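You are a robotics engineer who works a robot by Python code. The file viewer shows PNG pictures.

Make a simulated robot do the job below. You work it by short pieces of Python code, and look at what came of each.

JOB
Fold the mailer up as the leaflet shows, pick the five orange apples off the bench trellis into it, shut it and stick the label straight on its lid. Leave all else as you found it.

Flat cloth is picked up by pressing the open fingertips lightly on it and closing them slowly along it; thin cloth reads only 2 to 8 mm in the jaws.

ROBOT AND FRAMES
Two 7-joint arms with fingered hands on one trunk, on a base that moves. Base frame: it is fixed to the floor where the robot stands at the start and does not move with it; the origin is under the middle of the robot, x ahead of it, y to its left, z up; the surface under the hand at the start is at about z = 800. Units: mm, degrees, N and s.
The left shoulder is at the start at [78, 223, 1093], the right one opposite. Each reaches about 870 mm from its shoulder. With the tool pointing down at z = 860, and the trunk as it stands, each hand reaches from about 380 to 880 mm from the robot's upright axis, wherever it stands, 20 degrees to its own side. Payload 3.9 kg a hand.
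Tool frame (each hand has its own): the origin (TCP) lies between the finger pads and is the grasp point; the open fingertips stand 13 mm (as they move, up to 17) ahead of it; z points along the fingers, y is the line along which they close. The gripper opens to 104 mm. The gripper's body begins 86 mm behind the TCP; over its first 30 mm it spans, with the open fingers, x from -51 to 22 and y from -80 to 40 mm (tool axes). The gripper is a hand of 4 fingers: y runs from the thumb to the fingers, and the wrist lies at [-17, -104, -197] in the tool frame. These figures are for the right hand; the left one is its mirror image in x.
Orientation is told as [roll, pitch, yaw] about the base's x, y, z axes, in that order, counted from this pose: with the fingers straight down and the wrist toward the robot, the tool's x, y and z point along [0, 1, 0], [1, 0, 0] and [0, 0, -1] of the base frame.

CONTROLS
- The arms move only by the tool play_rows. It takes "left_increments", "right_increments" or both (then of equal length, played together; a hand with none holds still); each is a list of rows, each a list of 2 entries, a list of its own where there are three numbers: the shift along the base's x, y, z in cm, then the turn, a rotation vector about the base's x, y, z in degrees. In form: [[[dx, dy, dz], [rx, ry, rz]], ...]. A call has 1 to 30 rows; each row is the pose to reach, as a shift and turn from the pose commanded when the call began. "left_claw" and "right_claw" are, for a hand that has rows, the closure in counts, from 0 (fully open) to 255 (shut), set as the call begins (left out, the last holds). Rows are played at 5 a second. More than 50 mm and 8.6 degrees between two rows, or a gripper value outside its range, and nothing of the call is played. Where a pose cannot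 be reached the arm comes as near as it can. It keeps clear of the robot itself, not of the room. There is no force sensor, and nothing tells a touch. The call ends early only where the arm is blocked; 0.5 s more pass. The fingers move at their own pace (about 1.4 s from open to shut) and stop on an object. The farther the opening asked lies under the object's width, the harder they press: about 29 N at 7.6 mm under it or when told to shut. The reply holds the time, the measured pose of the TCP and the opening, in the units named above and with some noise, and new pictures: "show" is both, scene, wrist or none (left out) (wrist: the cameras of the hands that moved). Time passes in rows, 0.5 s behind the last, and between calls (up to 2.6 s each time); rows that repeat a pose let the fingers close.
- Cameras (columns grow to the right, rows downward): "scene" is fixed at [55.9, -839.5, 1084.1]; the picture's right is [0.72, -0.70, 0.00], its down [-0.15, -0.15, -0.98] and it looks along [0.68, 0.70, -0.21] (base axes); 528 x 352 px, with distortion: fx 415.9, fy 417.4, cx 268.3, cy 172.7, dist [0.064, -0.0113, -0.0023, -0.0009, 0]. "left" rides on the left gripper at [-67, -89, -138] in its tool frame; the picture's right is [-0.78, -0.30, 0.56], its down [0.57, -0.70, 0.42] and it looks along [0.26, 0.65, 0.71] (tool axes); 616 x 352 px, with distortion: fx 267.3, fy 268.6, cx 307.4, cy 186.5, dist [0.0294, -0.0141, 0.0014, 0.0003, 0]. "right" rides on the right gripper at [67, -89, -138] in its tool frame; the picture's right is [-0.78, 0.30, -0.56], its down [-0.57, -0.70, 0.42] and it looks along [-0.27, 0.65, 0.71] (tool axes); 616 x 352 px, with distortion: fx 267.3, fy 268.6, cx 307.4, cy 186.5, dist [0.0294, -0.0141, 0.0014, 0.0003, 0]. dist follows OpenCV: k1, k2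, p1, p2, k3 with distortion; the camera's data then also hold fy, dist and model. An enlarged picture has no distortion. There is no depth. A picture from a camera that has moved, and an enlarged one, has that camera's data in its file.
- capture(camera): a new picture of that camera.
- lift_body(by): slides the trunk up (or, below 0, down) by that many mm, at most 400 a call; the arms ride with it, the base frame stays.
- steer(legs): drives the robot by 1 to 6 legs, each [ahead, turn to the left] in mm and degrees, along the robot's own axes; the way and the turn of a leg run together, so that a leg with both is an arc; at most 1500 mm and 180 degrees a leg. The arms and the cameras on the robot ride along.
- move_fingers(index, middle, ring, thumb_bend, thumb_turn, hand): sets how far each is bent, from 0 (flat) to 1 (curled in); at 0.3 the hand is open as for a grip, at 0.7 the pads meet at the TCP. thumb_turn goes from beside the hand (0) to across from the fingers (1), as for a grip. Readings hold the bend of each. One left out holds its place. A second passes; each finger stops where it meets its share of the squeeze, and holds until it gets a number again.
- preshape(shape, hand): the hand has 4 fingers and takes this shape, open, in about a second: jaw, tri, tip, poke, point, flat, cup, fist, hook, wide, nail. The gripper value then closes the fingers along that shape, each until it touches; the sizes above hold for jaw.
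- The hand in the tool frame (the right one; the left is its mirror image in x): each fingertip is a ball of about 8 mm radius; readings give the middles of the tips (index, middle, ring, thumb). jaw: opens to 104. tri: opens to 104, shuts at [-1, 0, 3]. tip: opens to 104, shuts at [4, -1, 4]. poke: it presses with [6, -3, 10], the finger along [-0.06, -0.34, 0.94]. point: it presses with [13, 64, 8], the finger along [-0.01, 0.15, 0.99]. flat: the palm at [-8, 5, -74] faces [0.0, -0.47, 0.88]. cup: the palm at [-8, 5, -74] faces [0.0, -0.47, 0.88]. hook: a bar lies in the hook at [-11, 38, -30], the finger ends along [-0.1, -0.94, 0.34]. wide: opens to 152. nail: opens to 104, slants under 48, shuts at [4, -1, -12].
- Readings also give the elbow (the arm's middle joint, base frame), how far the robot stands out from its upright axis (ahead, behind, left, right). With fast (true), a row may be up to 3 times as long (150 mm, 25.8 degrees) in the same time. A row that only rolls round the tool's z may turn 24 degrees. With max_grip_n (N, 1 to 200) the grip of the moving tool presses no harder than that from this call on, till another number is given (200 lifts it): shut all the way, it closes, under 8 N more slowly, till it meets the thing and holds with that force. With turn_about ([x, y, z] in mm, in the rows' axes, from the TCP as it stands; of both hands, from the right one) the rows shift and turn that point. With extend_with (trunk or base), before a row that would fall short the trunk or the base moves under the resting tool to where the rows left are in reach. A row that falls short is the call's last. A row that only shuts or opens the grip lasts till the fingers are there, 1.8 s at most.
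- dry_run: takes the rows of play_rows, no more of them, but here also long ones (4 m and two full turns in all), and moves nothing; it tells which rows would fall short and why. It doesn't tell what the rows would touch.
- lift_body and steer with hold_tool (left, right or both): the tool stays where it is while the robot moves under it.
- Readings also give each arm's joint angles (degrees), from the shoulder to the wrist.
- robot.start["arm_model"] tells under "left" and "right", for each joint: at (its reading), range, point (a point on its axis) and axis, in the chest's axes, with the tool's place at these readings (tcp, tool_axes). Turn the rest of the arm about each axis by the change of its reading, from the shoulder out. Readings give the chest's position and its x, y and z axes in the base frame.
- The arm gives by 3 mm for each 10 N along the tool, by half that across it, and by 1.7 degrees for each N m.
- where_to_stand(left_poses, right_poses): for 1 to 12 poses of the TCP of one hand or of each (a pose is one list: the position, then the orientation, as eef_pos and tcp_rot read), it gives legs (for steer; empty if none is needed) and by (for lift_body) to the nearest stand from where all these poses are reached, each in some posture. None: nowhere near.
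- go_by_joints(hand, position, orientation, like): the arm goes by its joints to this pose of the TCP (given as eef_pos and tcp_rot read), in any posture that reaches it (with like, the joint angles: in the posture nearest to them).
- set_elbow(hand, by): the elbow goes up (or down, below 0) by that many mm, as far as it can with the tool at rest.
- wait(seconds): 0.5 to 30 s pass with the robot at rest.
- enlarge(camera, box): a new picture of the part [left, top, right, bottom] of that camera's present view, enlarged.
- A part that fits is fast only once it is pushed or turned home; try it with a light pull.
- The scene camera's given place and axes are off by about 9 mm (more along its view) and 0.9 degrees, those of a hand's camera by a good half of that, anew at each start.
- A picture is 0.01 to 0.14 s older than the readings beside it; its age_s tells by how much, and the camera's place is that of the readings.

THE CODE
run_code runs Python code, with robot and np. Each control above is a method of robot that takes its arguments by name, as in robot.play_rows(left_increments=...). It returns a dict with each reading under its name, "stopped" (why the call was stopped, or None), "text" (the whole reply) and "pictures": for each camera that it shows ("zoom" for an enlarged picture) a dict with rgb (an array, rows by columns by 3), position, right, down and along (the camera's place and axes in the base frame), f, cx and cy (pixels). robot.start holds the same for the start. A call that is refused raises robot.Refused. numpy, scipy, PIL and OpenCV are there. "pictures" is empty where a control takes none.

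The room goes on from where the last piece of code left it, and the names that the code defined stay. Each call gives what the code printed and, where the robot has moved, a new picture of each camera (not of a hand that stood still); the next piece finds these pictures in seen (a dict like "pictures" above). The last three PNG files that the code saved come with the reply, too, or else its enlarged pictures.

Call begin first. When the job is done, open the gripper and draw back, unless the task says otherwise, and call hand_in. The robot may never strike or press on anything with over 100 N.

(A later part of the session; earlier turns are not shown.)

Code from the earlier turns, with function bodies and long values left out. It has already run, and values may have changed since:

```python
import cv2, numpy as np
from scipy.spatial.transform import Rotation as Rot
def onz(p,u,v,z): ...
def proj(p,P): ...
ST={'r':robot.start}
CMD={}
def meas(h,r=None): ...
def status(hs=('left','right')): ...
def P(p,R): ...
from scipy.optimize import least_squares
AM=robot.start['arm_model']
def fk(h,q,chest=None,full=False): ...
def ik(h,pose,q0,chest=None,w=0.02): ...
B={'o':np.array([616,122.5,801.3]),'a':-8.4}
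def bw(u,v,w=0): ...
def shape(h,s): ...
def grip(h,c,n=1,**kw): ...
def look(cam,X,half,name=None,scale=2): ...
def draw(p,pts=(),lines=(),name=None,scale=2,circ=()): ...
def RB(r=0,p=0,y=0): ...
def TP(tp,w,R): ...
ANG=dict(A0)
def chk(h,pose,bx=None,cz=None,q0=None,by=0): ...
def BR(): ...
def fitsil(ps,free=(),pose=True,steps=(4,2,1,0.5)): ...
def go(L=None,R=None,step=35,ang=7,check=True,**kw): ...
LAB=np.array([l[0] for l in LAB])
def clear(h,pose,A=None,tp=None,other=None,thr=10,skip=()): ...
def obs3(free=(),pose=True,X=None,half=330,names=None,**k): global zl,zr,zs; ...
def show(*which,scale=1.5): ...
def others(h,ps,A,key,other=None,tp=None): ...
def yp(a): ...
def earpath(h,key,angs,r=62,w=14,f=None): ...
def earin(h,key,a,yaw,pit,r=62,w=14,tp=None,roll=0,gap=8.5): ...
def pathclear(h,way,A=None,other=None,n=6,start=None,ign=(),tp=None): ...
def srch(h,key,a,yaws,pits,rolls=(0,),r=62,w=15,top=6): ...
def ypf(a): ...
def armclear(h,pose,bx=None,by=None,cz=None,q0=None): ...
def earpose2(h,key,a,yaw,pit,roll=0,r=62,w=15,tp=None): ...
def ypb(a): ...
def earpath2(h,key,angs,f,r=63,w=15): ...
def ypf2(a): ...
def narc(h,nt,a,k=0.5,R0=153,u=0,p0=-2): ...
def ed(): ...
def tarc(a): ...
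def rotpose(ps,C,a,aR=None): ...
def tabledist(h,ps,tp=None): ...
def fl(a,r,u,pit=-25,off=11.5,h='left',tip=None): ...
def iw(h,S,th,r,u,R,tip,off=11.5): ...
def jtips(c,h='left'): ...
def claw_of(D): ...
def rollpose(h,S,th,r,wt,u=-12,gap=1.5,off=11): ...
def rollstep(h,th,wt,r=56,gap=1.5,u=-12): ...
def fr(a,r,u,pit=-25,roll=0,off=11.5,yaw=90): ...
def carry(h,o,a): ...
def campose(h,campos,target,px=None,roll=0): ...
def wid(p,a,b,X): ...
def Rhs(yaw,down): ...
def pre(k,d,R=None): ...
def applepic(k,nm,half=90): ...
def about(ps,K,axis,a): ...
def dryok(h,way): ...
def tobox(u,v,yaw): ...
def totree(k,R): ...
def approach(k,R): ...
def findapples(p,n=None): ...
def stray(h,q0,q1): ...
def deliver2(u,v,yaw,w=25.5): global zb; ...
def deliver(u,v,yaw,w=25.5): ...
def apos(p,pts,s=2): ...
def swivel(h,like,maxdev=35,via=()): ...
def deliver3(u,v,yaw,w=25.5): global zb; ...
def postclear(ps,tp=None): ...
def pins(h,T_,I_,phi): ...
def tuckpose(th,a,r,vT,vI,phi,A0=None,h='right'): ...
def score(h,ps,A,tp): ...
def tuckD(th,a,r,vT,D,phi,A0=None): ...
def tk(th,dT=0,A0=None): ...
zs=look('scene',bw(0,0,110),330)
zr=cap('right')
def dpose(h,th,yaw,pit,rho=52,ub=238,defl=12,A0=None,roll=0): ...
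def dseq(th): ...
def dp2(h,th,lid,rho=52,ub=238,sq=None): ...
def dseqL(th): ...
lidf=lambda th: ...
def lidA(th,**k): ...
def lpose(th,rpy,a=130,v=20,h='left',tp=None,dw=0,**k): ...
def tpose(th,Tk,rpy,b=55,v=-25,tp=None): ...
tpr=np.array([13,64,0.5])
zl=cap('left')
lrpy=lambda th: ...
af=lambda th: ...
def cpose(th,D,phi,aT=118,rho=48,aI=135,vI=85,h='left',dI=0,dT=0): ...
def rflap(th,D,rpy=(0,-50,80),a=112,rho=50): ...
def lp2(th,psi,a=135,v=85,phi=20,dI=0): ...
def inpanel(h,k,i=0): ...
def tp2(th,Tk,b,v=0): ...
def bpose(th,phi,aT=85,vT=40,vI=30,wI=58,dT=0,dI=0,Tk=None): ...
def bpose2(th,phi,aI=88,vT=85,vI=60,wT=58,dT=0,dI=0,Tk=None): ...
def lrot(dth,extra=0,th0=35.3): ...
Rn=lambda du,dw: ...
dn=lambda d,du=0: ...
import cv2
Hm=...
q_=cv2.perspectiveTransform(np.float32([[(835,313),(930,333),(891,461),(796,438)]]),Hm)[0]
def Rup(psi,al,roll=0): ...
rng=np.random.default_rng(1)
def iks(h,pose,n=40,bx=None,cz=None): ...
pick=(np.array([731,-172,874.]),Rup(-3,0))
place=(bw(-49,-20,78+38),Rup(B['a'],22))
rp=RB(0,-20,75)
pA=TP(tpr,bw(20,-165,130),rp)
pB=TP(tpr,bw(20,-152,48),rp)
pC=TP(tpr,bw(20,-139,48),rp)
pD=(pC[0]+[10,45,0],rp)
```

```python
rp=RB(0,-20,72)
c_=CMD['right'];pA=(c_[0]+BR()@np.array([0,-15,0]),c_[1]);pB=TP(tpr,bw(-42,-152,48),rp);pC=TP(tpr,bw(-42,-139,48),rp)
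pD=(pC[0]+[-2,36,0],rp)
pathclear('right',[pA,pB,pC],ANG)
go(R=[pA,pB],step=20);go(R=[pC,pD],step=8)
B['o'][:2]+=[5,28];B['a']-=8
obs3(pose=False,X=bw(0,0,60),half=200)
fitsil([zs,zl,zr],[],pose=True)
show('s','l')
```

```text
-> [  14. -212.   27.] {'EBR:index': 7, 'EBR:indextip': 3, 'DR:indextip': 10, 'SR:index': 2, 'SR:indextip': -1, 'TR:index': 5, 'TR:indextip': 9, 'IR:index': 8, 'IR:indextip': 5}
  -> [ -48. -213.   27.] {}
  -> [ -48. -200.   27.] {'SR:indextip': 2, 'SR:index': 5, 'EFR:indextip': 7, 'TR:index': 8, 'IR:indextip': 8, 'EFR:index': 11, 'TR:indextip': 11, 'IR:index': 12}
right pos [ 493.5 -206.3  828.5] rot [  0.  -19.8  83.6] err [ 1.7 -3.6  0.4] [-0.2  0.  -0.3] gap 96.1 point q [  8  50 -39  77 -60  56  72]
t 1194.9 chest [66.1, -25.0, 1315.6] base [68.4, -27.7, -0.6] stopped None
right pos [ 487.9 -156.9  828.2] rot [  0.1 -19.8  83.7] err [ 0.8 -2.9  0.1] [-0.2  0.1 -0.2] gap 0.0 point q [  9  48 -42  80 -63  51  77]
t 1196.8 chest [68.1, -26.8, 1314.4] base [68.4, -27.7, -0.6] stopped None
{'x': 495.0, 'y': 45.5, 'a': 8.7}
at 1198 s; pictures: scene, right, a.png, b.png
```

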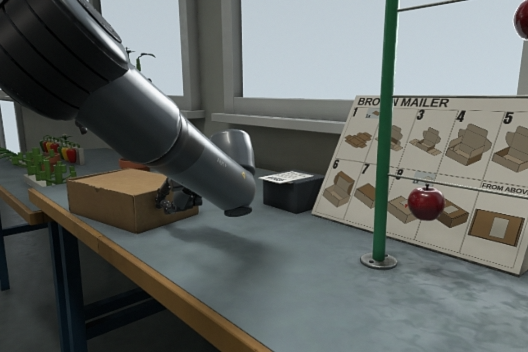

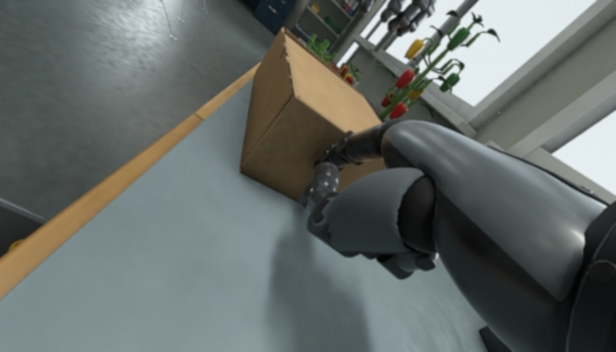

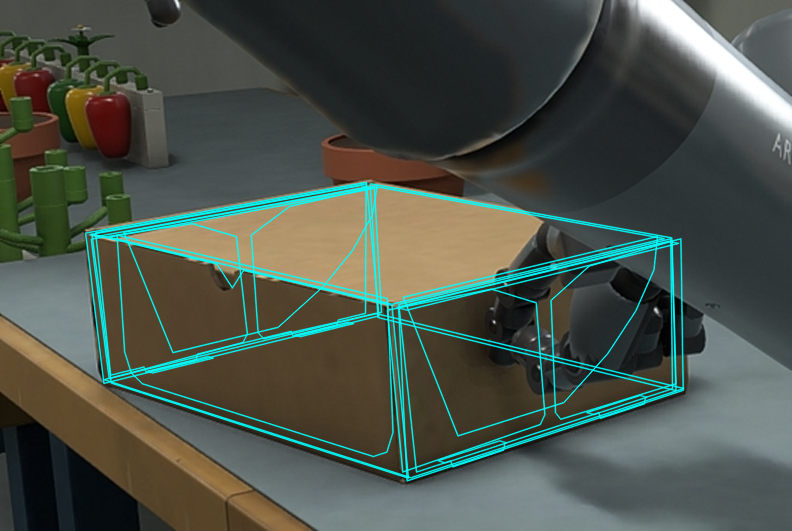

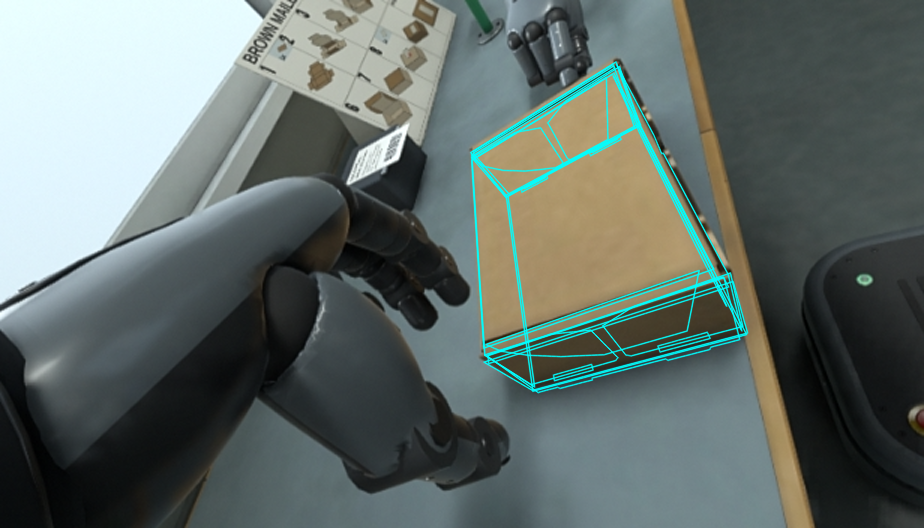

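```python
c_=CMD['right'];pA=(c_[0]+BR()@np.array([0,-20,5]),c_[1])
pB=TP(tpr,bw(-118,-140,62),RB(0,-22,55));pC=TP(tpr,bw(-112,-30,55),RB(0,-26,38));pD=TP(tpr,bw(-104,22,48),RB(0,-26,30));pE=TP(tpr,bw(-96,22,48),RB(0,-26,30))
pF=(pE[0]+BR()@np.array([38,0,0]),pE[1])
pathclear('right',[pA,pB,pC,pD,pE],ANG,CMD['left']);r_=dryok('right',[pA,pB,pC,pD,pE,pF]);print(r_)
if r_=='ok':
    go(R=[pA,pB,pC,pD],step=25);go(R=[pE,pF],step=8)
    go(R=[(pF[0]+BR()@np.array([-20,0,0]),pF[1]),(pF[0]+BR()@np.array([-22,-40,90]),pF[1])],step=25)
    B['o']+=BR()@np.array([34,0,0]);B['a']-=4
    obs3(pose=False,X=bw(0,0,60),half=200)
    fitsil([zs,zl,zr],[],pose=True)
    show('s','l','r')
```

```text
-> [ -38. -216.   32.] {'EFR:index': 6, 'EFR:indextip': 2, 'DR:indextip': 9, 'SR:index': 1, 'SR:indextip': -2, 'TR:index': 4, 'TR:indextip': 8, 'IR:index': 7, 'IR:indextip': 4}
  -> [-141. -196.   38.] {'SR:indextip': 8, 'SR:index': 12}
  -> [-149.  -76.   27.] {}
  -> [-148.  -18.   20.] {}
  -> [-140.  -18.   20.] {'F:indextip': 4, 'F:index': 9, 'Tk:indextip': 9}
ok
right pos [354.7   1.1 822.7] rot [ -0.2 -25.8  39.1] err [ 2.8 -4.2  0.8] [-0.3  0.   0.3] gap 96.3 point q [-34  22 -46 104 -77  -3  70]
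t 1201.1 chest [68.3, -24.1, 1314.1] base [68.4, -27.7, -0.5] stopped None
right pos [398.6  11.3 822.3] rot [ -0.1 -25.8  39.1] err [ 1.2 -0.9  0.4] [-0.2  0.1  0.4] gap 96.3 point q [-19  27 -54 101 -64 -13  70]
t 1203.0 chest [65.9, -26.5, 1314.9] base [68.4, -27.7, -0.5] stopped None
right pos [381.9 -31.  912.4] rot [ -0.1 -25.8  39.1] err [ 0.2 -0.4  0.5] [-0.2  0.1  0.4] gap 0.1 point q [-18  46 -60 125 -48 -26  63]
t 1204.8 chest [66.1, -26.3, 1315.0] base [68.4, -27.7, -0.5] stopped None
{'x': 528.6, 'y': 49.1, 'a': 4.1}
at 1205 s; pictures: scene, right, a.png, b.png, c.png
```

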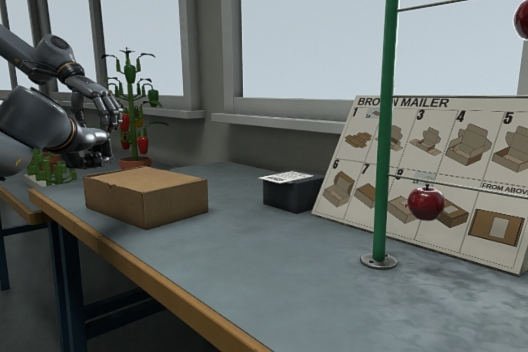

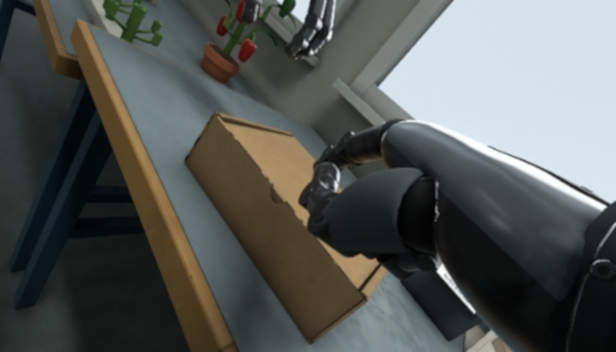

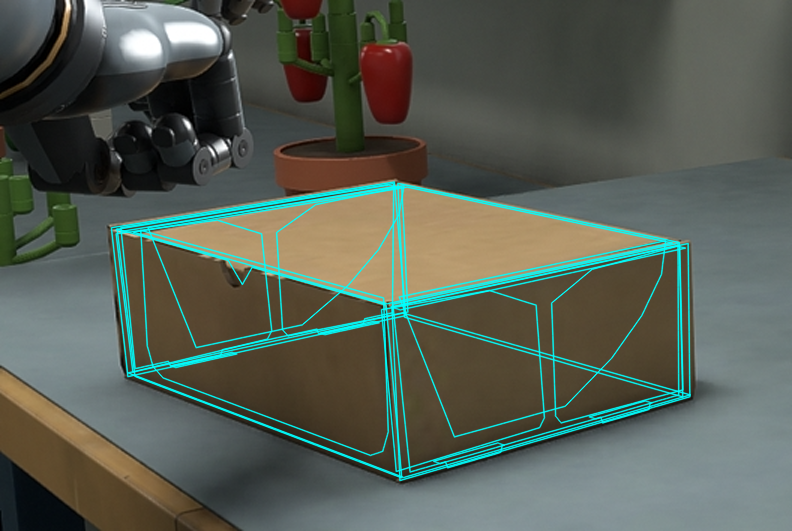

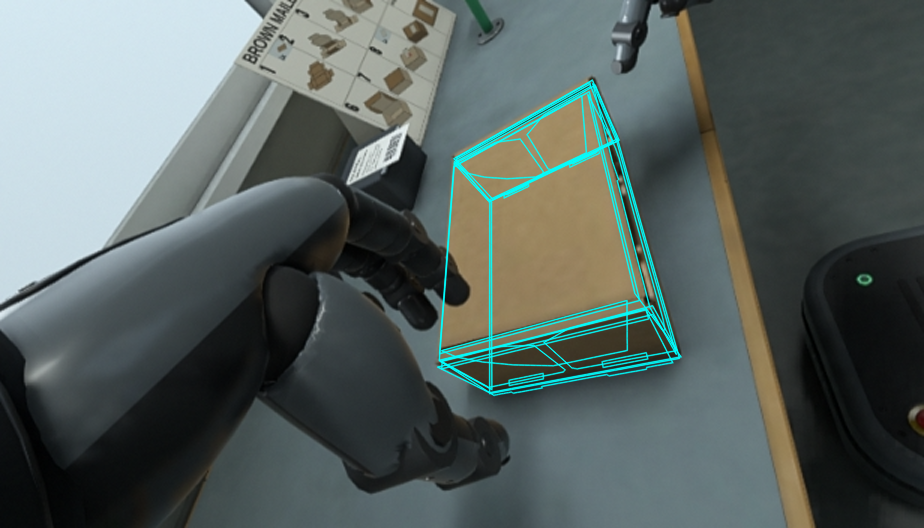

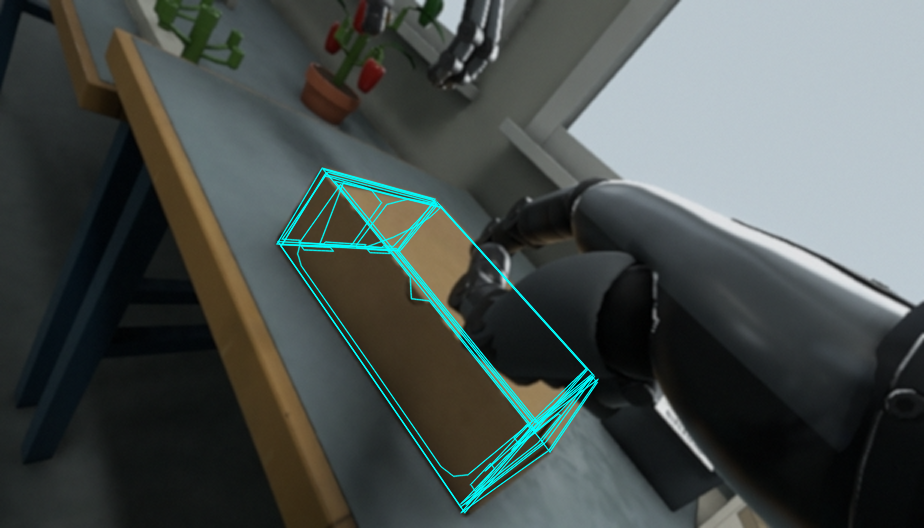

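```python
r1=P([560,-190,975],[0,-32,10])
pathclear('right',[r1],ANG,CMD['left']);print(dryok('right',[r1]))
go(R=[r1])
shape('right','jaw');grip('right',190,4,max_grip_n=200)
ch=(np.array(ST['r']['chest position'],float),np.array(ST['r']['chest axes']).T)
qa=np.array(ST['r']['right_joint angles']);pre=(np.array([640,-185,960.]),Rup(-3,0))
qb=ik('right',pre,[20,35,-70,100,-15,-45,-90],ch)[0];print(qa,qb.round())
wayU=[fk('right',qa+(qb-qa)*f,ch) for f in np.linspace(0,1,13)[1:]]
wayU=[(np.array(w_[0]),np.array(w_[1])) for w_ in wayU]
for w_ in wayU: print(w_[0].round(),clear('right',w_,ANG,other=CMD['left'],thr=40))
print(dryok('right',wayU))
```

```text
-> [  14. -241.  174.] {}
ok
right pos [ 559.3 -189.6  975.1] rot [  0.3 -31.9  10.2] err [-0.7  0.4  0.1] [0.2 0.1 0.4] gap 0.1 point q [-12  46 -36 122 -36 -34  72]
t 1207.6 chest [67.1, -25.6, 1315.8] base [68.4, -27.7, -0.5] stopped None
right jaw [[11.6, 59.8, 1.8], [-10.9, 51.4, 3.3], [-32.7, 53.2, 2.3], [1.4, -55.8, 2.5]] [0.31, 0.36, 0.35, 0.35, 0.98] 90.8
right 190 [[9.1, 21.1, 3.7], [-11.0, 20.5, 4.1], [-31.0, 21.0, -0.1], [0.0, -22.1, 2.7]] [0.6, 0.6, 0.6, 0.6, 1.0] 26.4 {}
[-12.5  46.3 -36.  122.3 -36.5 -34.3  72.4] [ 20.  46. -63. 110. -17. -63. -93.]
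[ 564. -193.  966.] {}
[ 570. -196.  958.] {}
[ 575. -200.  952.] {}
[ 581. -203.  949.] {}
[ 588. -206.  948.] {}
[ 595. -208.  948.] {}
[ 602. -208.  950.] {}
[ 610. -206.  952.] {}
[ 618. -203.  955.] {}
[ 626. -198.  958.] {}
[ 633. -192.  960.] {}
[ 640. -185.  960.] {}
ok
at 1211 s; pictures: scene, right
```

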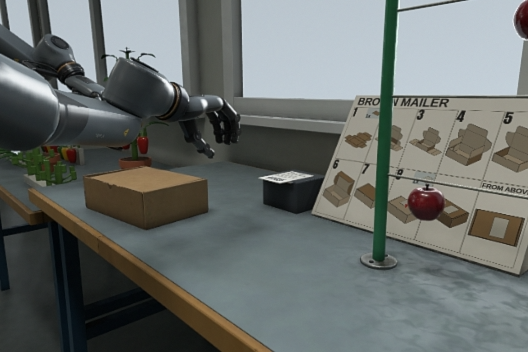

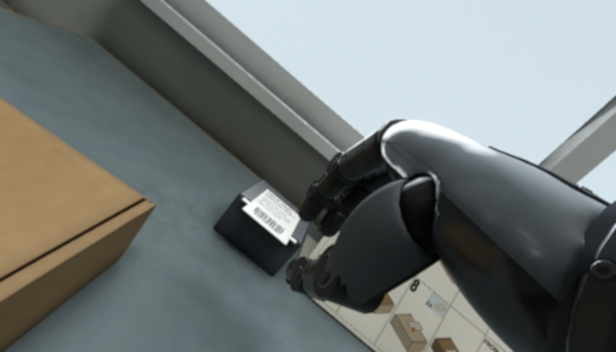

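```python
LABc=np.mean(LAB,axis=0)
zA=look('right',LABc,100)
go(R=wayU)
zB=look('right',LABc,100);zS=look('scene',LABc,90);zL=look('left',LABc,110)
lab_lines=[np.r_[LAB,LAB[:1]]]
draw(zA,lines=lab_lines,name='a.png',scale=2);draw(zB,lines=lab_lines,name='b.png',scale=2);draw(zS,lines=lab_lines,name='c.png',scale=2)
```

```text
right pos [ 641.4 -187.4  962. ] rot [115.3  89.5 -67.8] err [ 1.4 -2.4  2. ] [-0.5 -0.2 -0.1] gap 26.5 jaw q [ 50  56 -97 112  -9 -65 -67]
t 1219.1 chest [67.4, -25.0, 1315.5] base [68.4, -27.7, -0.5] stopped None
at 1219 s; pictures: scene, right, a.png, b.png, c.png
```

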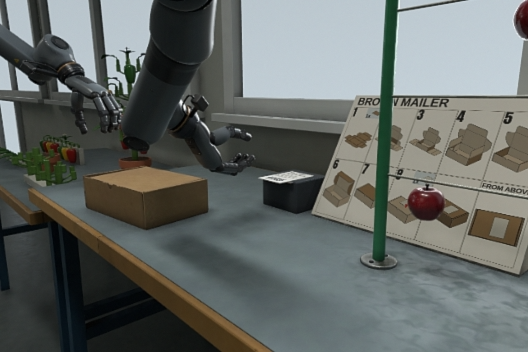

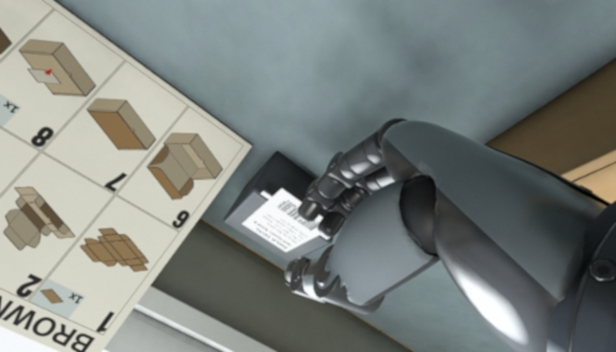

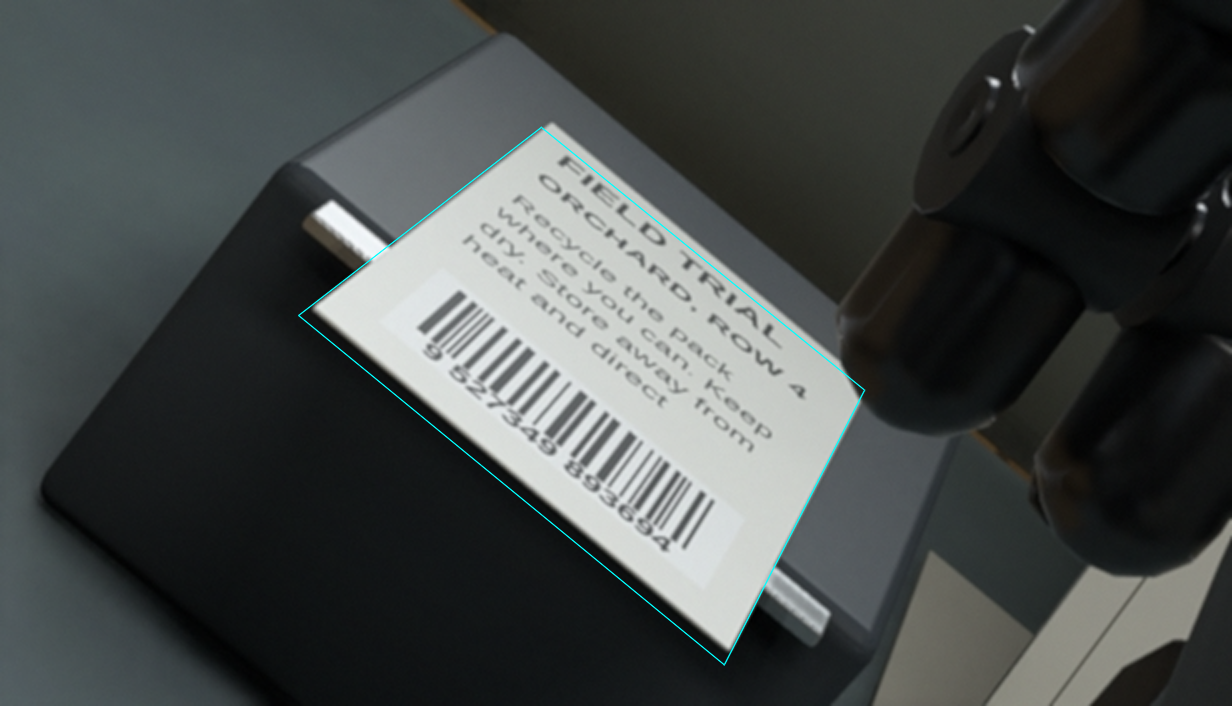

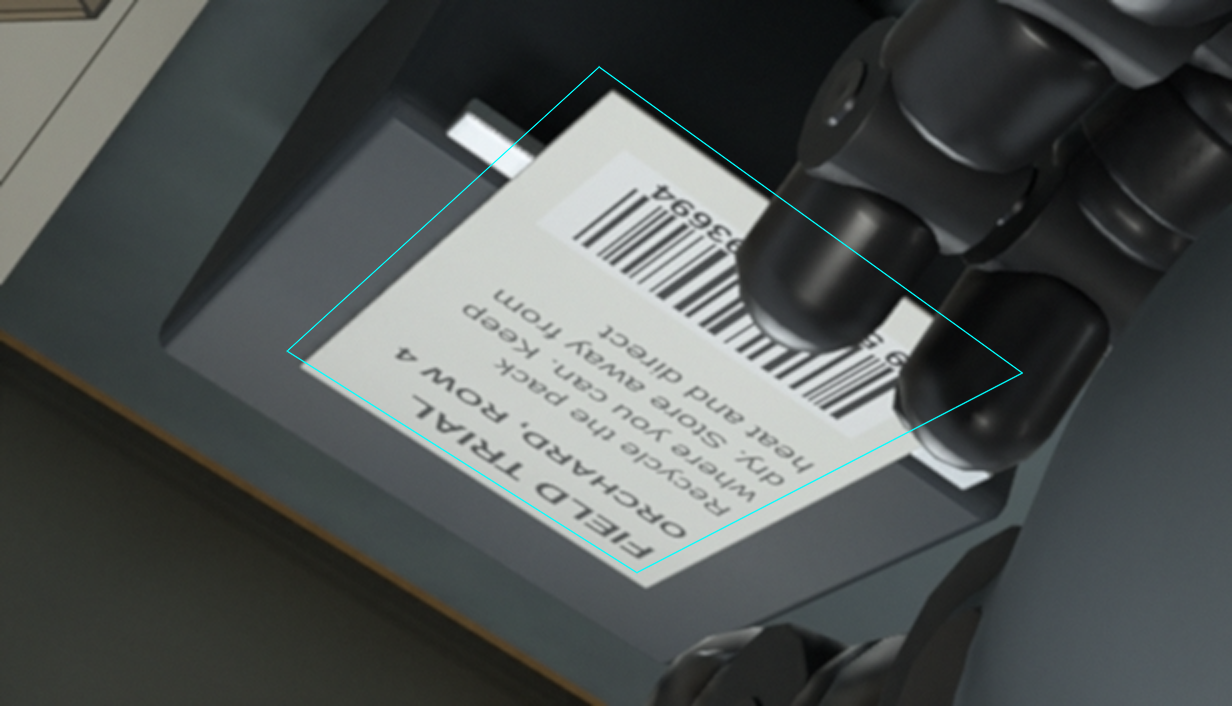

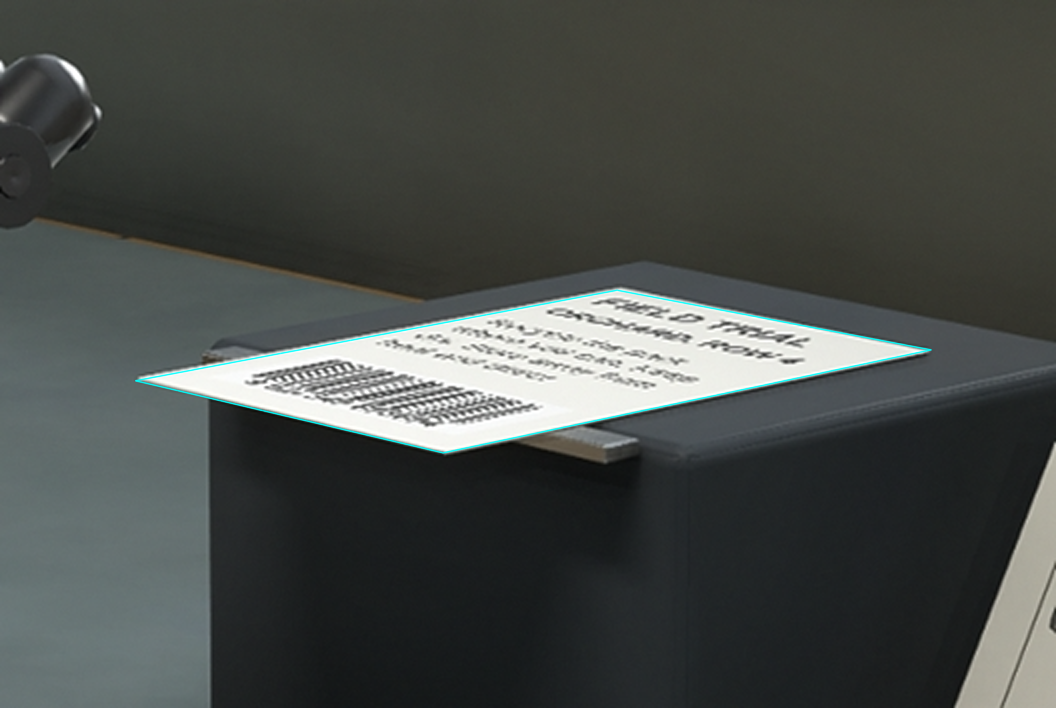

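```python
LC={'nl':(-57.5,38),'nr':(-57.5,-38),'fr':(57.5,-38),'fl':(57.5,38)}
def labpts(x):
    R_=Rot.from_euler('xyz',[x[4] if len(x)>4 else 0,x[5] if len(x)>5 else 0,x[3]],degrees=True).as_matrix()
    return {k:np.array(x[:3])+R_@np.array([u,v,0]) for k,(u,v) in LC.items()}
def fitlab(obs,x0,s=2):
    def f(x):
        Q=labpts(x);e=[]
        for p,k,c,r in obs:
            d=np.linalg.norm(Q[k]-p['position']);e.append((proj(p,Q[k])[0]-((np.array([c,r])+0.5)/s-0.5))*d/p['f'])
        return np.concatenate(e)
    r_=least_squares(f,x0);print(r_.x.round(1),'res',f(r_.x).round(1));return r_.x
lablines=lambda x:[np.array([labpts(x)[k] for k in ('nl','nr','fr','fl','nl')])]
oA=[(zA,'nl',315,309),(zA,'nr',730,652),(zA,'fl',550,123)]
oB=[(zB,'nr',613,90),(zB,'fr',302,367),(zB,'fl',646,588)]
oS=[(zS,'nl',136,379),(zS,'nr',446,454),(zS,'fl',620,288),(zS,'fr',932,350)]
x0=[780,-173,874,-3]
xA=fitlab(oA,x0);xB=fitlab(oB,x0);xS=fitlab(oS,x0);xAB=fitlab(oA+oB,x0);xall=fitlab(oA+oB+oS,x0)
for p,x,c,r in ((zB,xB,465,112),(zB,xB,447,133),(zA,xA,812,637),(zA,xA,828,617)):
    X=onz(p,c/2,r/2,x[2]-0.5);print((Rot.from_euler('z',-x[3],degrees=True).apply(X-x[:3])).round(1))
```

```text
[ 781.7 -173.7  875.1   -3. ] res [-0.1  0.3 -0.1 -0.1  0.2 -0.2]
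[ 780.1 -170.1  875.5   -2.8] res [ 0.  0. -0.  0.  0. -0.]
[ 776.  -177.2  875.4   -2.9] res [ 0.1  0.1 -0.  -0.2 -0.1 -0.   0.1  0.1]
[ 774.4 -172.3  878.7   -2.7] res [-1.4 -0.4 -0.   0.1 -0.9 -1.9 -0.6 -1.5 -1.6 -0.5 -0.4  0.1]
[ 781.4 -171.9  874.5   -2.6] res [-1.7  0.1 -1.5 -0.5 -2.1 -1.  -2.  -1.1 -1.5 -1.1 -1.5 -1.3  0.5 -0.6  0.3 -1.  -0.7 -0.7 -0.7 -0.7]
[-32.8 -50.1  -0.5]
[-26.  -49.7  -0.5]
[-36.5 -48.6  -0.5]
[-27.8 -49.6  -0.5]
at 1219 s; pictures: none, as the robot has not moved
```

```python
xL=np.array([780.3,-170.8,875.3,-2.9])
def lb(u,v=0,w=0): return xL[:3]+Rot.from_euler('z',xL[3],degrees=True).apply([u,v,w])
RL=Rup(xL[3],0)
g1=(lb(-110,0,30),RL);g2=(lb(-85,0,0),RL)
pathclear('right',[g1,g2],ANG,CMD['left']);print(dryok('right',[g1,g2,(lb(-51),RL)]))
go(R=[g1,g2],step=15)
zB2=look('right',lb(-30),75);zS2=look('scene',lb(-50),110);zL2=look('left',lb(-50),130)
tw=[meas('right')[0]+meas('right')[1]@np.array(t) for t in ST['r']['right_fingertips']]
for p_,n in ((zB2,'a'),(zS2,'b'),(zL2,'c')): draw(p_,lines=lablines(xL),circ=tw,name=n+'.png',scale=2)
```

```text
-> [ 126. -224.  104.] {}
  -> [ 151. -227.   74.] {}
ok
right pos [ 696.  -168.6  874.5] rot [130.7  89.7 -52.4] err [ 0.6 -2.1 -0.8] [-0.2 -0.2 -0.2] gap 26.5 jaw q [ 48  41 -97  85 -12 -55 -63]
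t 1221.1 chest [67.5, -24.9, 1315.5] base [68.4, -27.7, -0.5] stopped None
at 1221 s; pictures: scene, right, a.png, b.png, c.png
```

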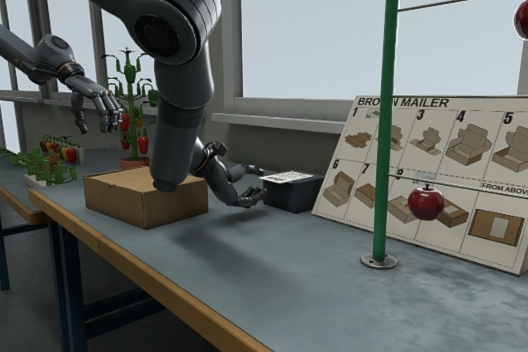

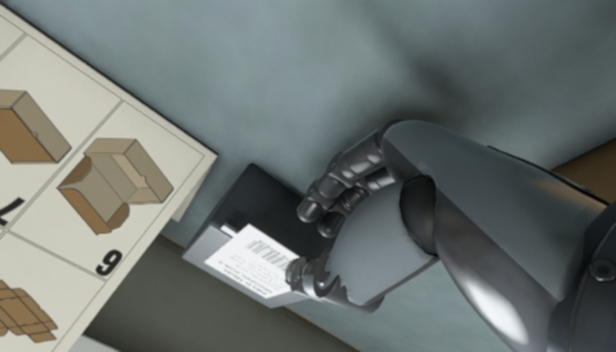

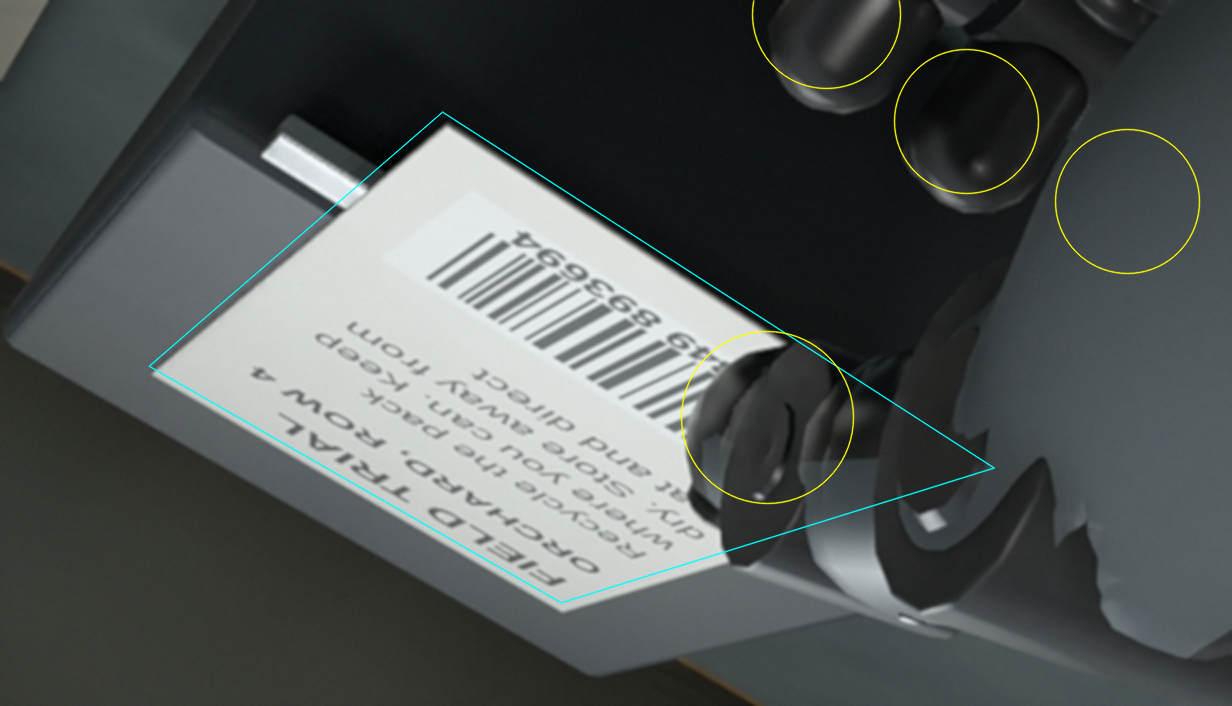

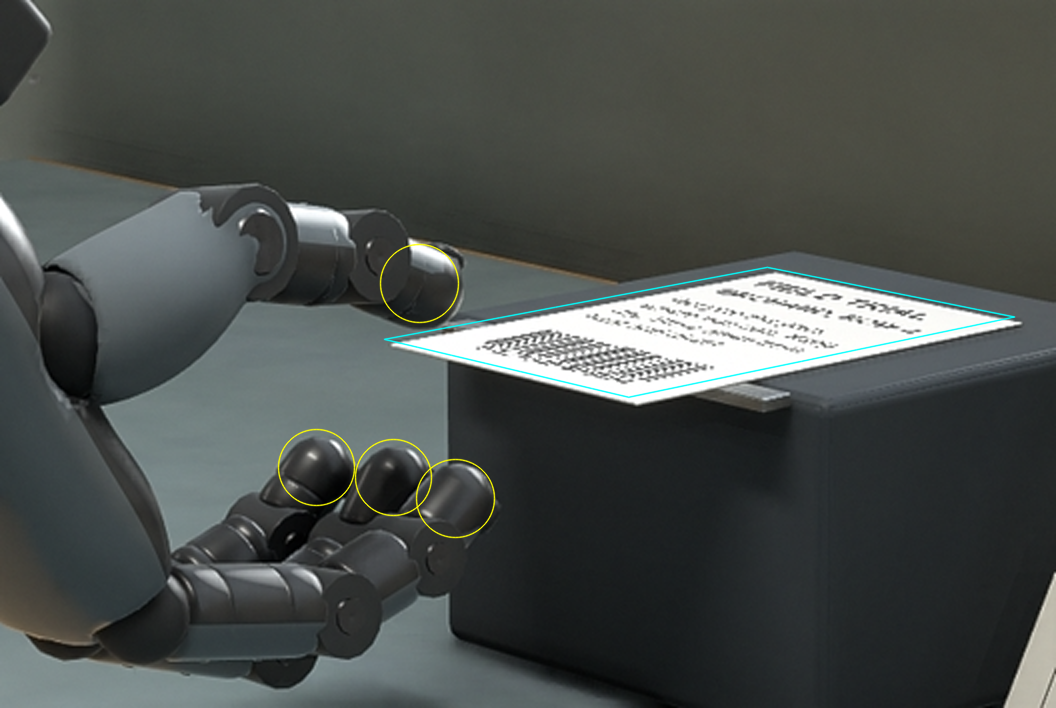

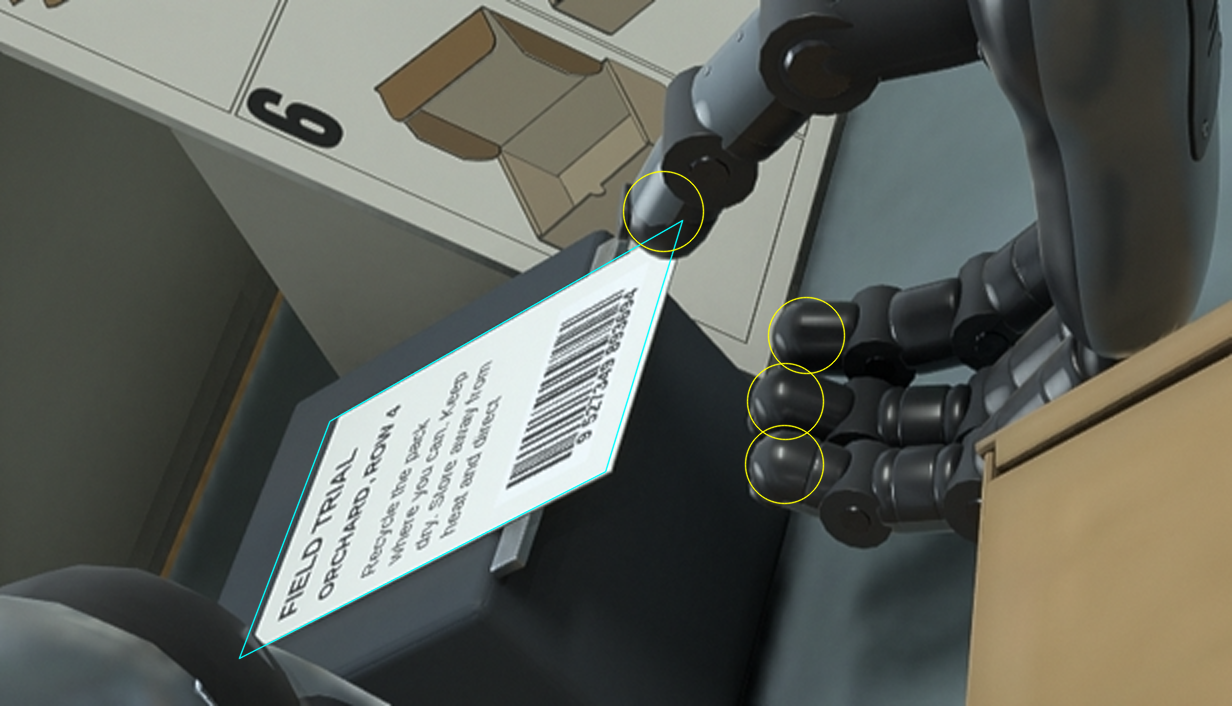

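```python
xL[2]=874.8
gP=(lb(-50.5,1.5,0.3),RL)
go(R=[gP],step=8)
tw=[meas('right')[0]+meas('right')[1]@np.array(t) for t in ST['r']['right_fingertips']]
zL2=look('left',lb(-50),110);draw(zL2,lines=lablines(xL),circ=tw,name='c.png',scale=2)
grip('right',225,3,max_grip_n=20)
grip('right',255,4,max_grip_n=20)
zB2=look('right',lb(-10),85);zS2=look('scene',lb(-30),110)
tw=[meas('right')[0]+meas('right')[1]@np.array(t) for t in ST['r']['right_fingertips']]
for p_,n in ((zB2,'a'),(zS2,'b')): draw(p_,lines=lablines(xL),circ=tw,name=n+'.png',scale=2)
status()
```

```text
right pos [ 731.  -167.1  875.4] rot [125.9  89.7 -57.2] err [ 1.1 -0.4  0.3] [-0.3 -0.2 -0.2] gap 26.5 jaw q [ 50  38 -96  78  -9 -50 -64]
t 1222.5 chest [67.4, -25.0, 1315.5] base [68.4, -27.7, -0.5] stopped None
right 225 [[7.3, 14.5, 3.3], [-10.7, 13.9, 4.2], [-31.1, 14.8, 0.0], [0.2, -14.6, 4.0]] [0.66, 0.65, 0.65, 0.66, 1.0] 12.4 {}
right 255 [[7.5, 6.0, 2.9], [-11.4, 5.4, 2.6], [-30.0, 2.5, 0.1], [-0.7, -5.9, 2.1]] [0.71, 0.71, 0.71, 0.71, 1.0] 0.2 {}
left pos [499.2 232.4 983.4] rot [  0.3  -5.2 -65. ] err [-0.8  2.4  3.4] [-0.1 -0.4  0. ] gap 54.9 jaw q [ 35  98 -73 113 -35  28  92]
right pos [ 729.8 -166.5  875.5] rot [122.4  89.7 -60.7] err [-0.1  0.2  0.4] [-0.3 -0.1 -0.2] gap 0.2 jaw q [ 50  38 -96  78  -9 -50 -64]
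t 1225.4 chest [66.9, -25.1, 1315.5] base [68.4, -27.7, -0.6] stopped None
at 1225 s; pictures: scene, right, c.png, a.png, b.png
```

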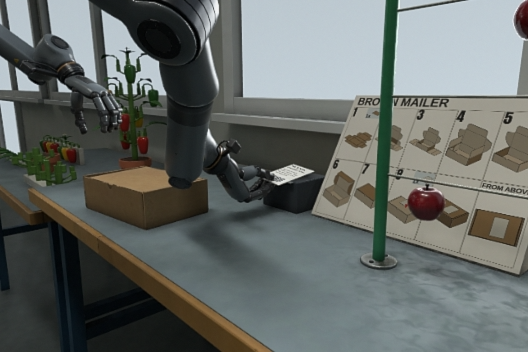

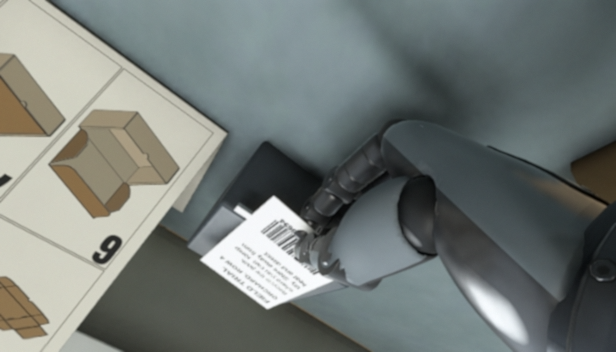

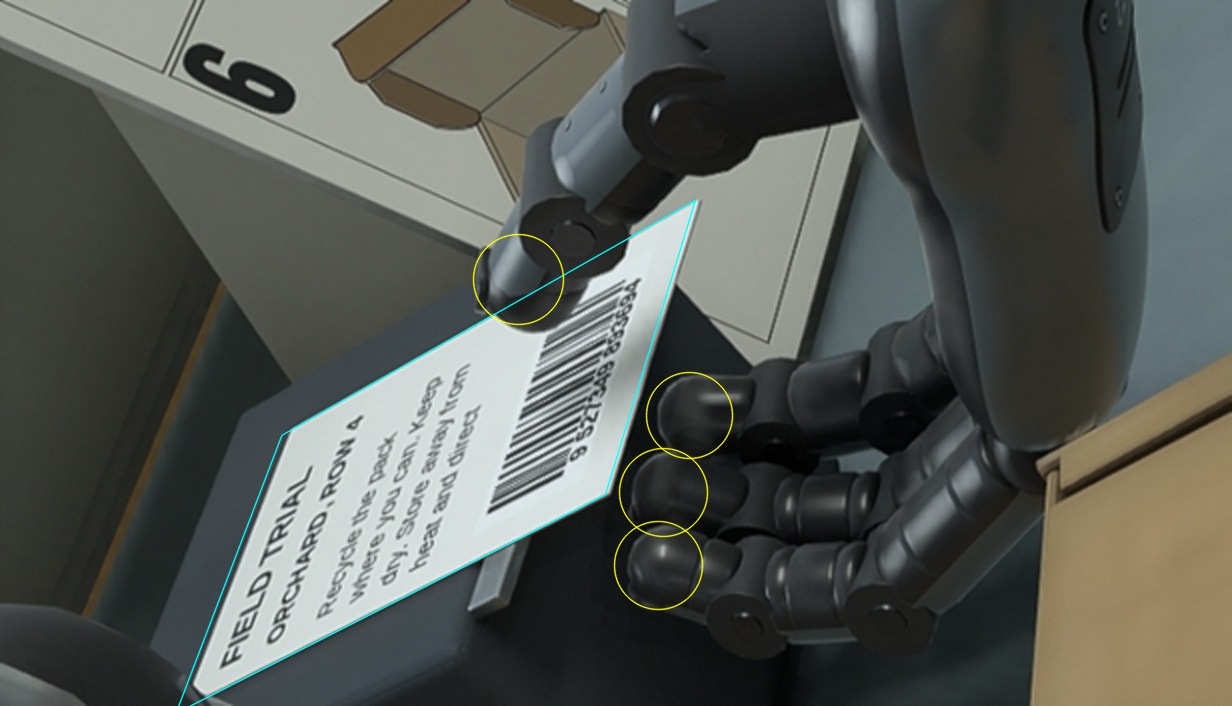

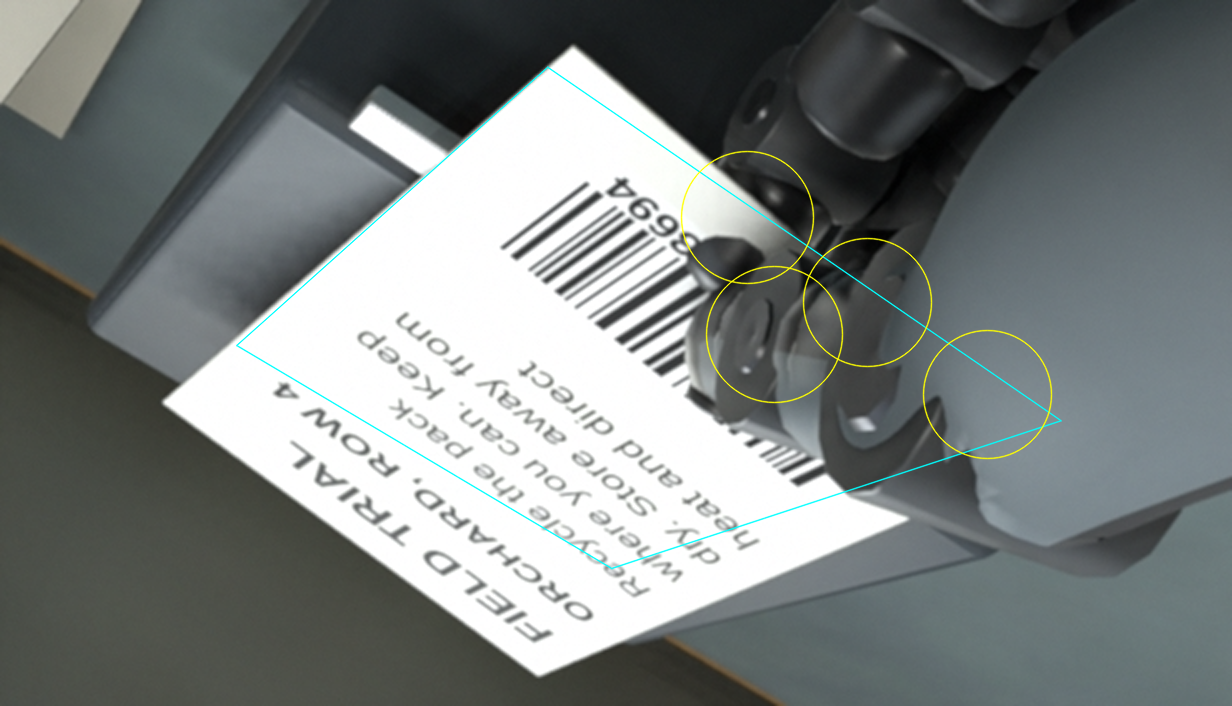

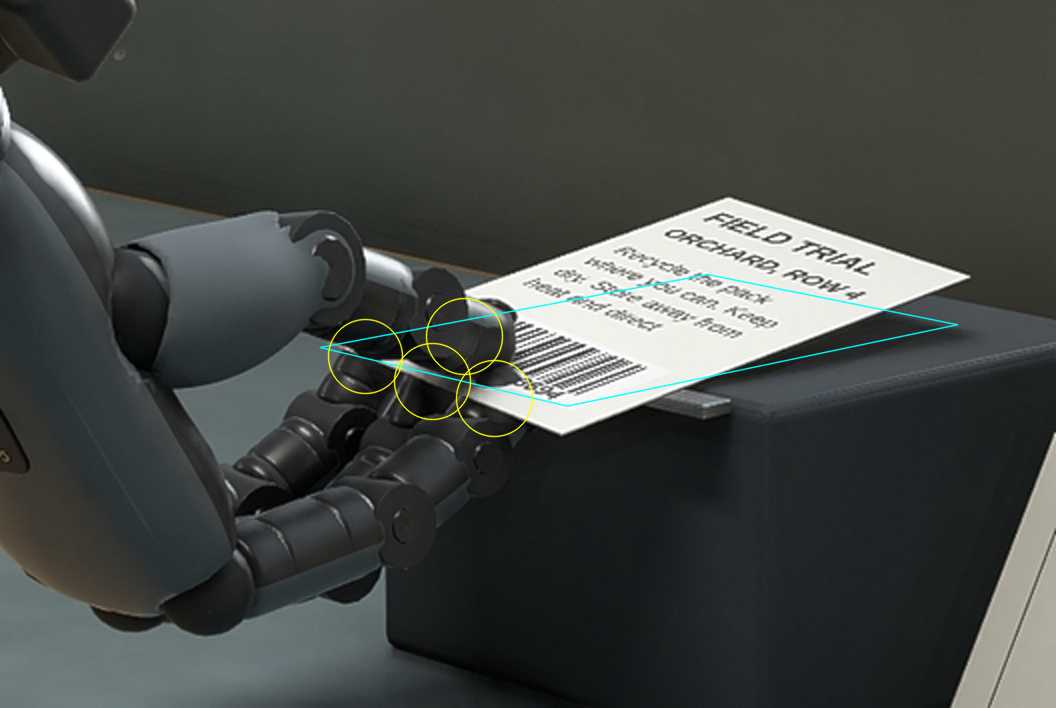

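```python
go(R=[(lb(-52,1.5,12),RL),(lb(-70,1.5,45),RL),(lb(-120,10,85),RL)],step=10)
pR,RR=meas('right');Cl=pR+RR@np.array([0,-8,48])
zB2=look('right',Cl,85);zS2=look('scene',Cl,110);zL2=look('left',Cl,110)
for p_,n in ((zB2,'a'),(zS2,'b'),(zL2,'c')): draw(p_,name=n+'.png',scale=2)
print(ST['r']['right_fingertips'])
```

```text
right pos [ 661.8 -155.6  960. ] rot [116.5  89.8 -66.5] err [ 0.8 -0.9  0.2] [-0.2 -0.1 -0.1] gap 0.2 jaw q [ 52  50 -96 107  -6 -66 -69]
t 1228.5 chest [67.1, -26.0, 1314.7] base [68.4, -27.7, -0.5] stopped None
[[7.1, 5.9, 4.0], [-11.4, 5.4, 2.6], [-30.3, 2.3, -0.9], [0.0, -4.7, 1.5]]
at 1228 s; pictures: scene, right, a.png, b.png, c.png
```

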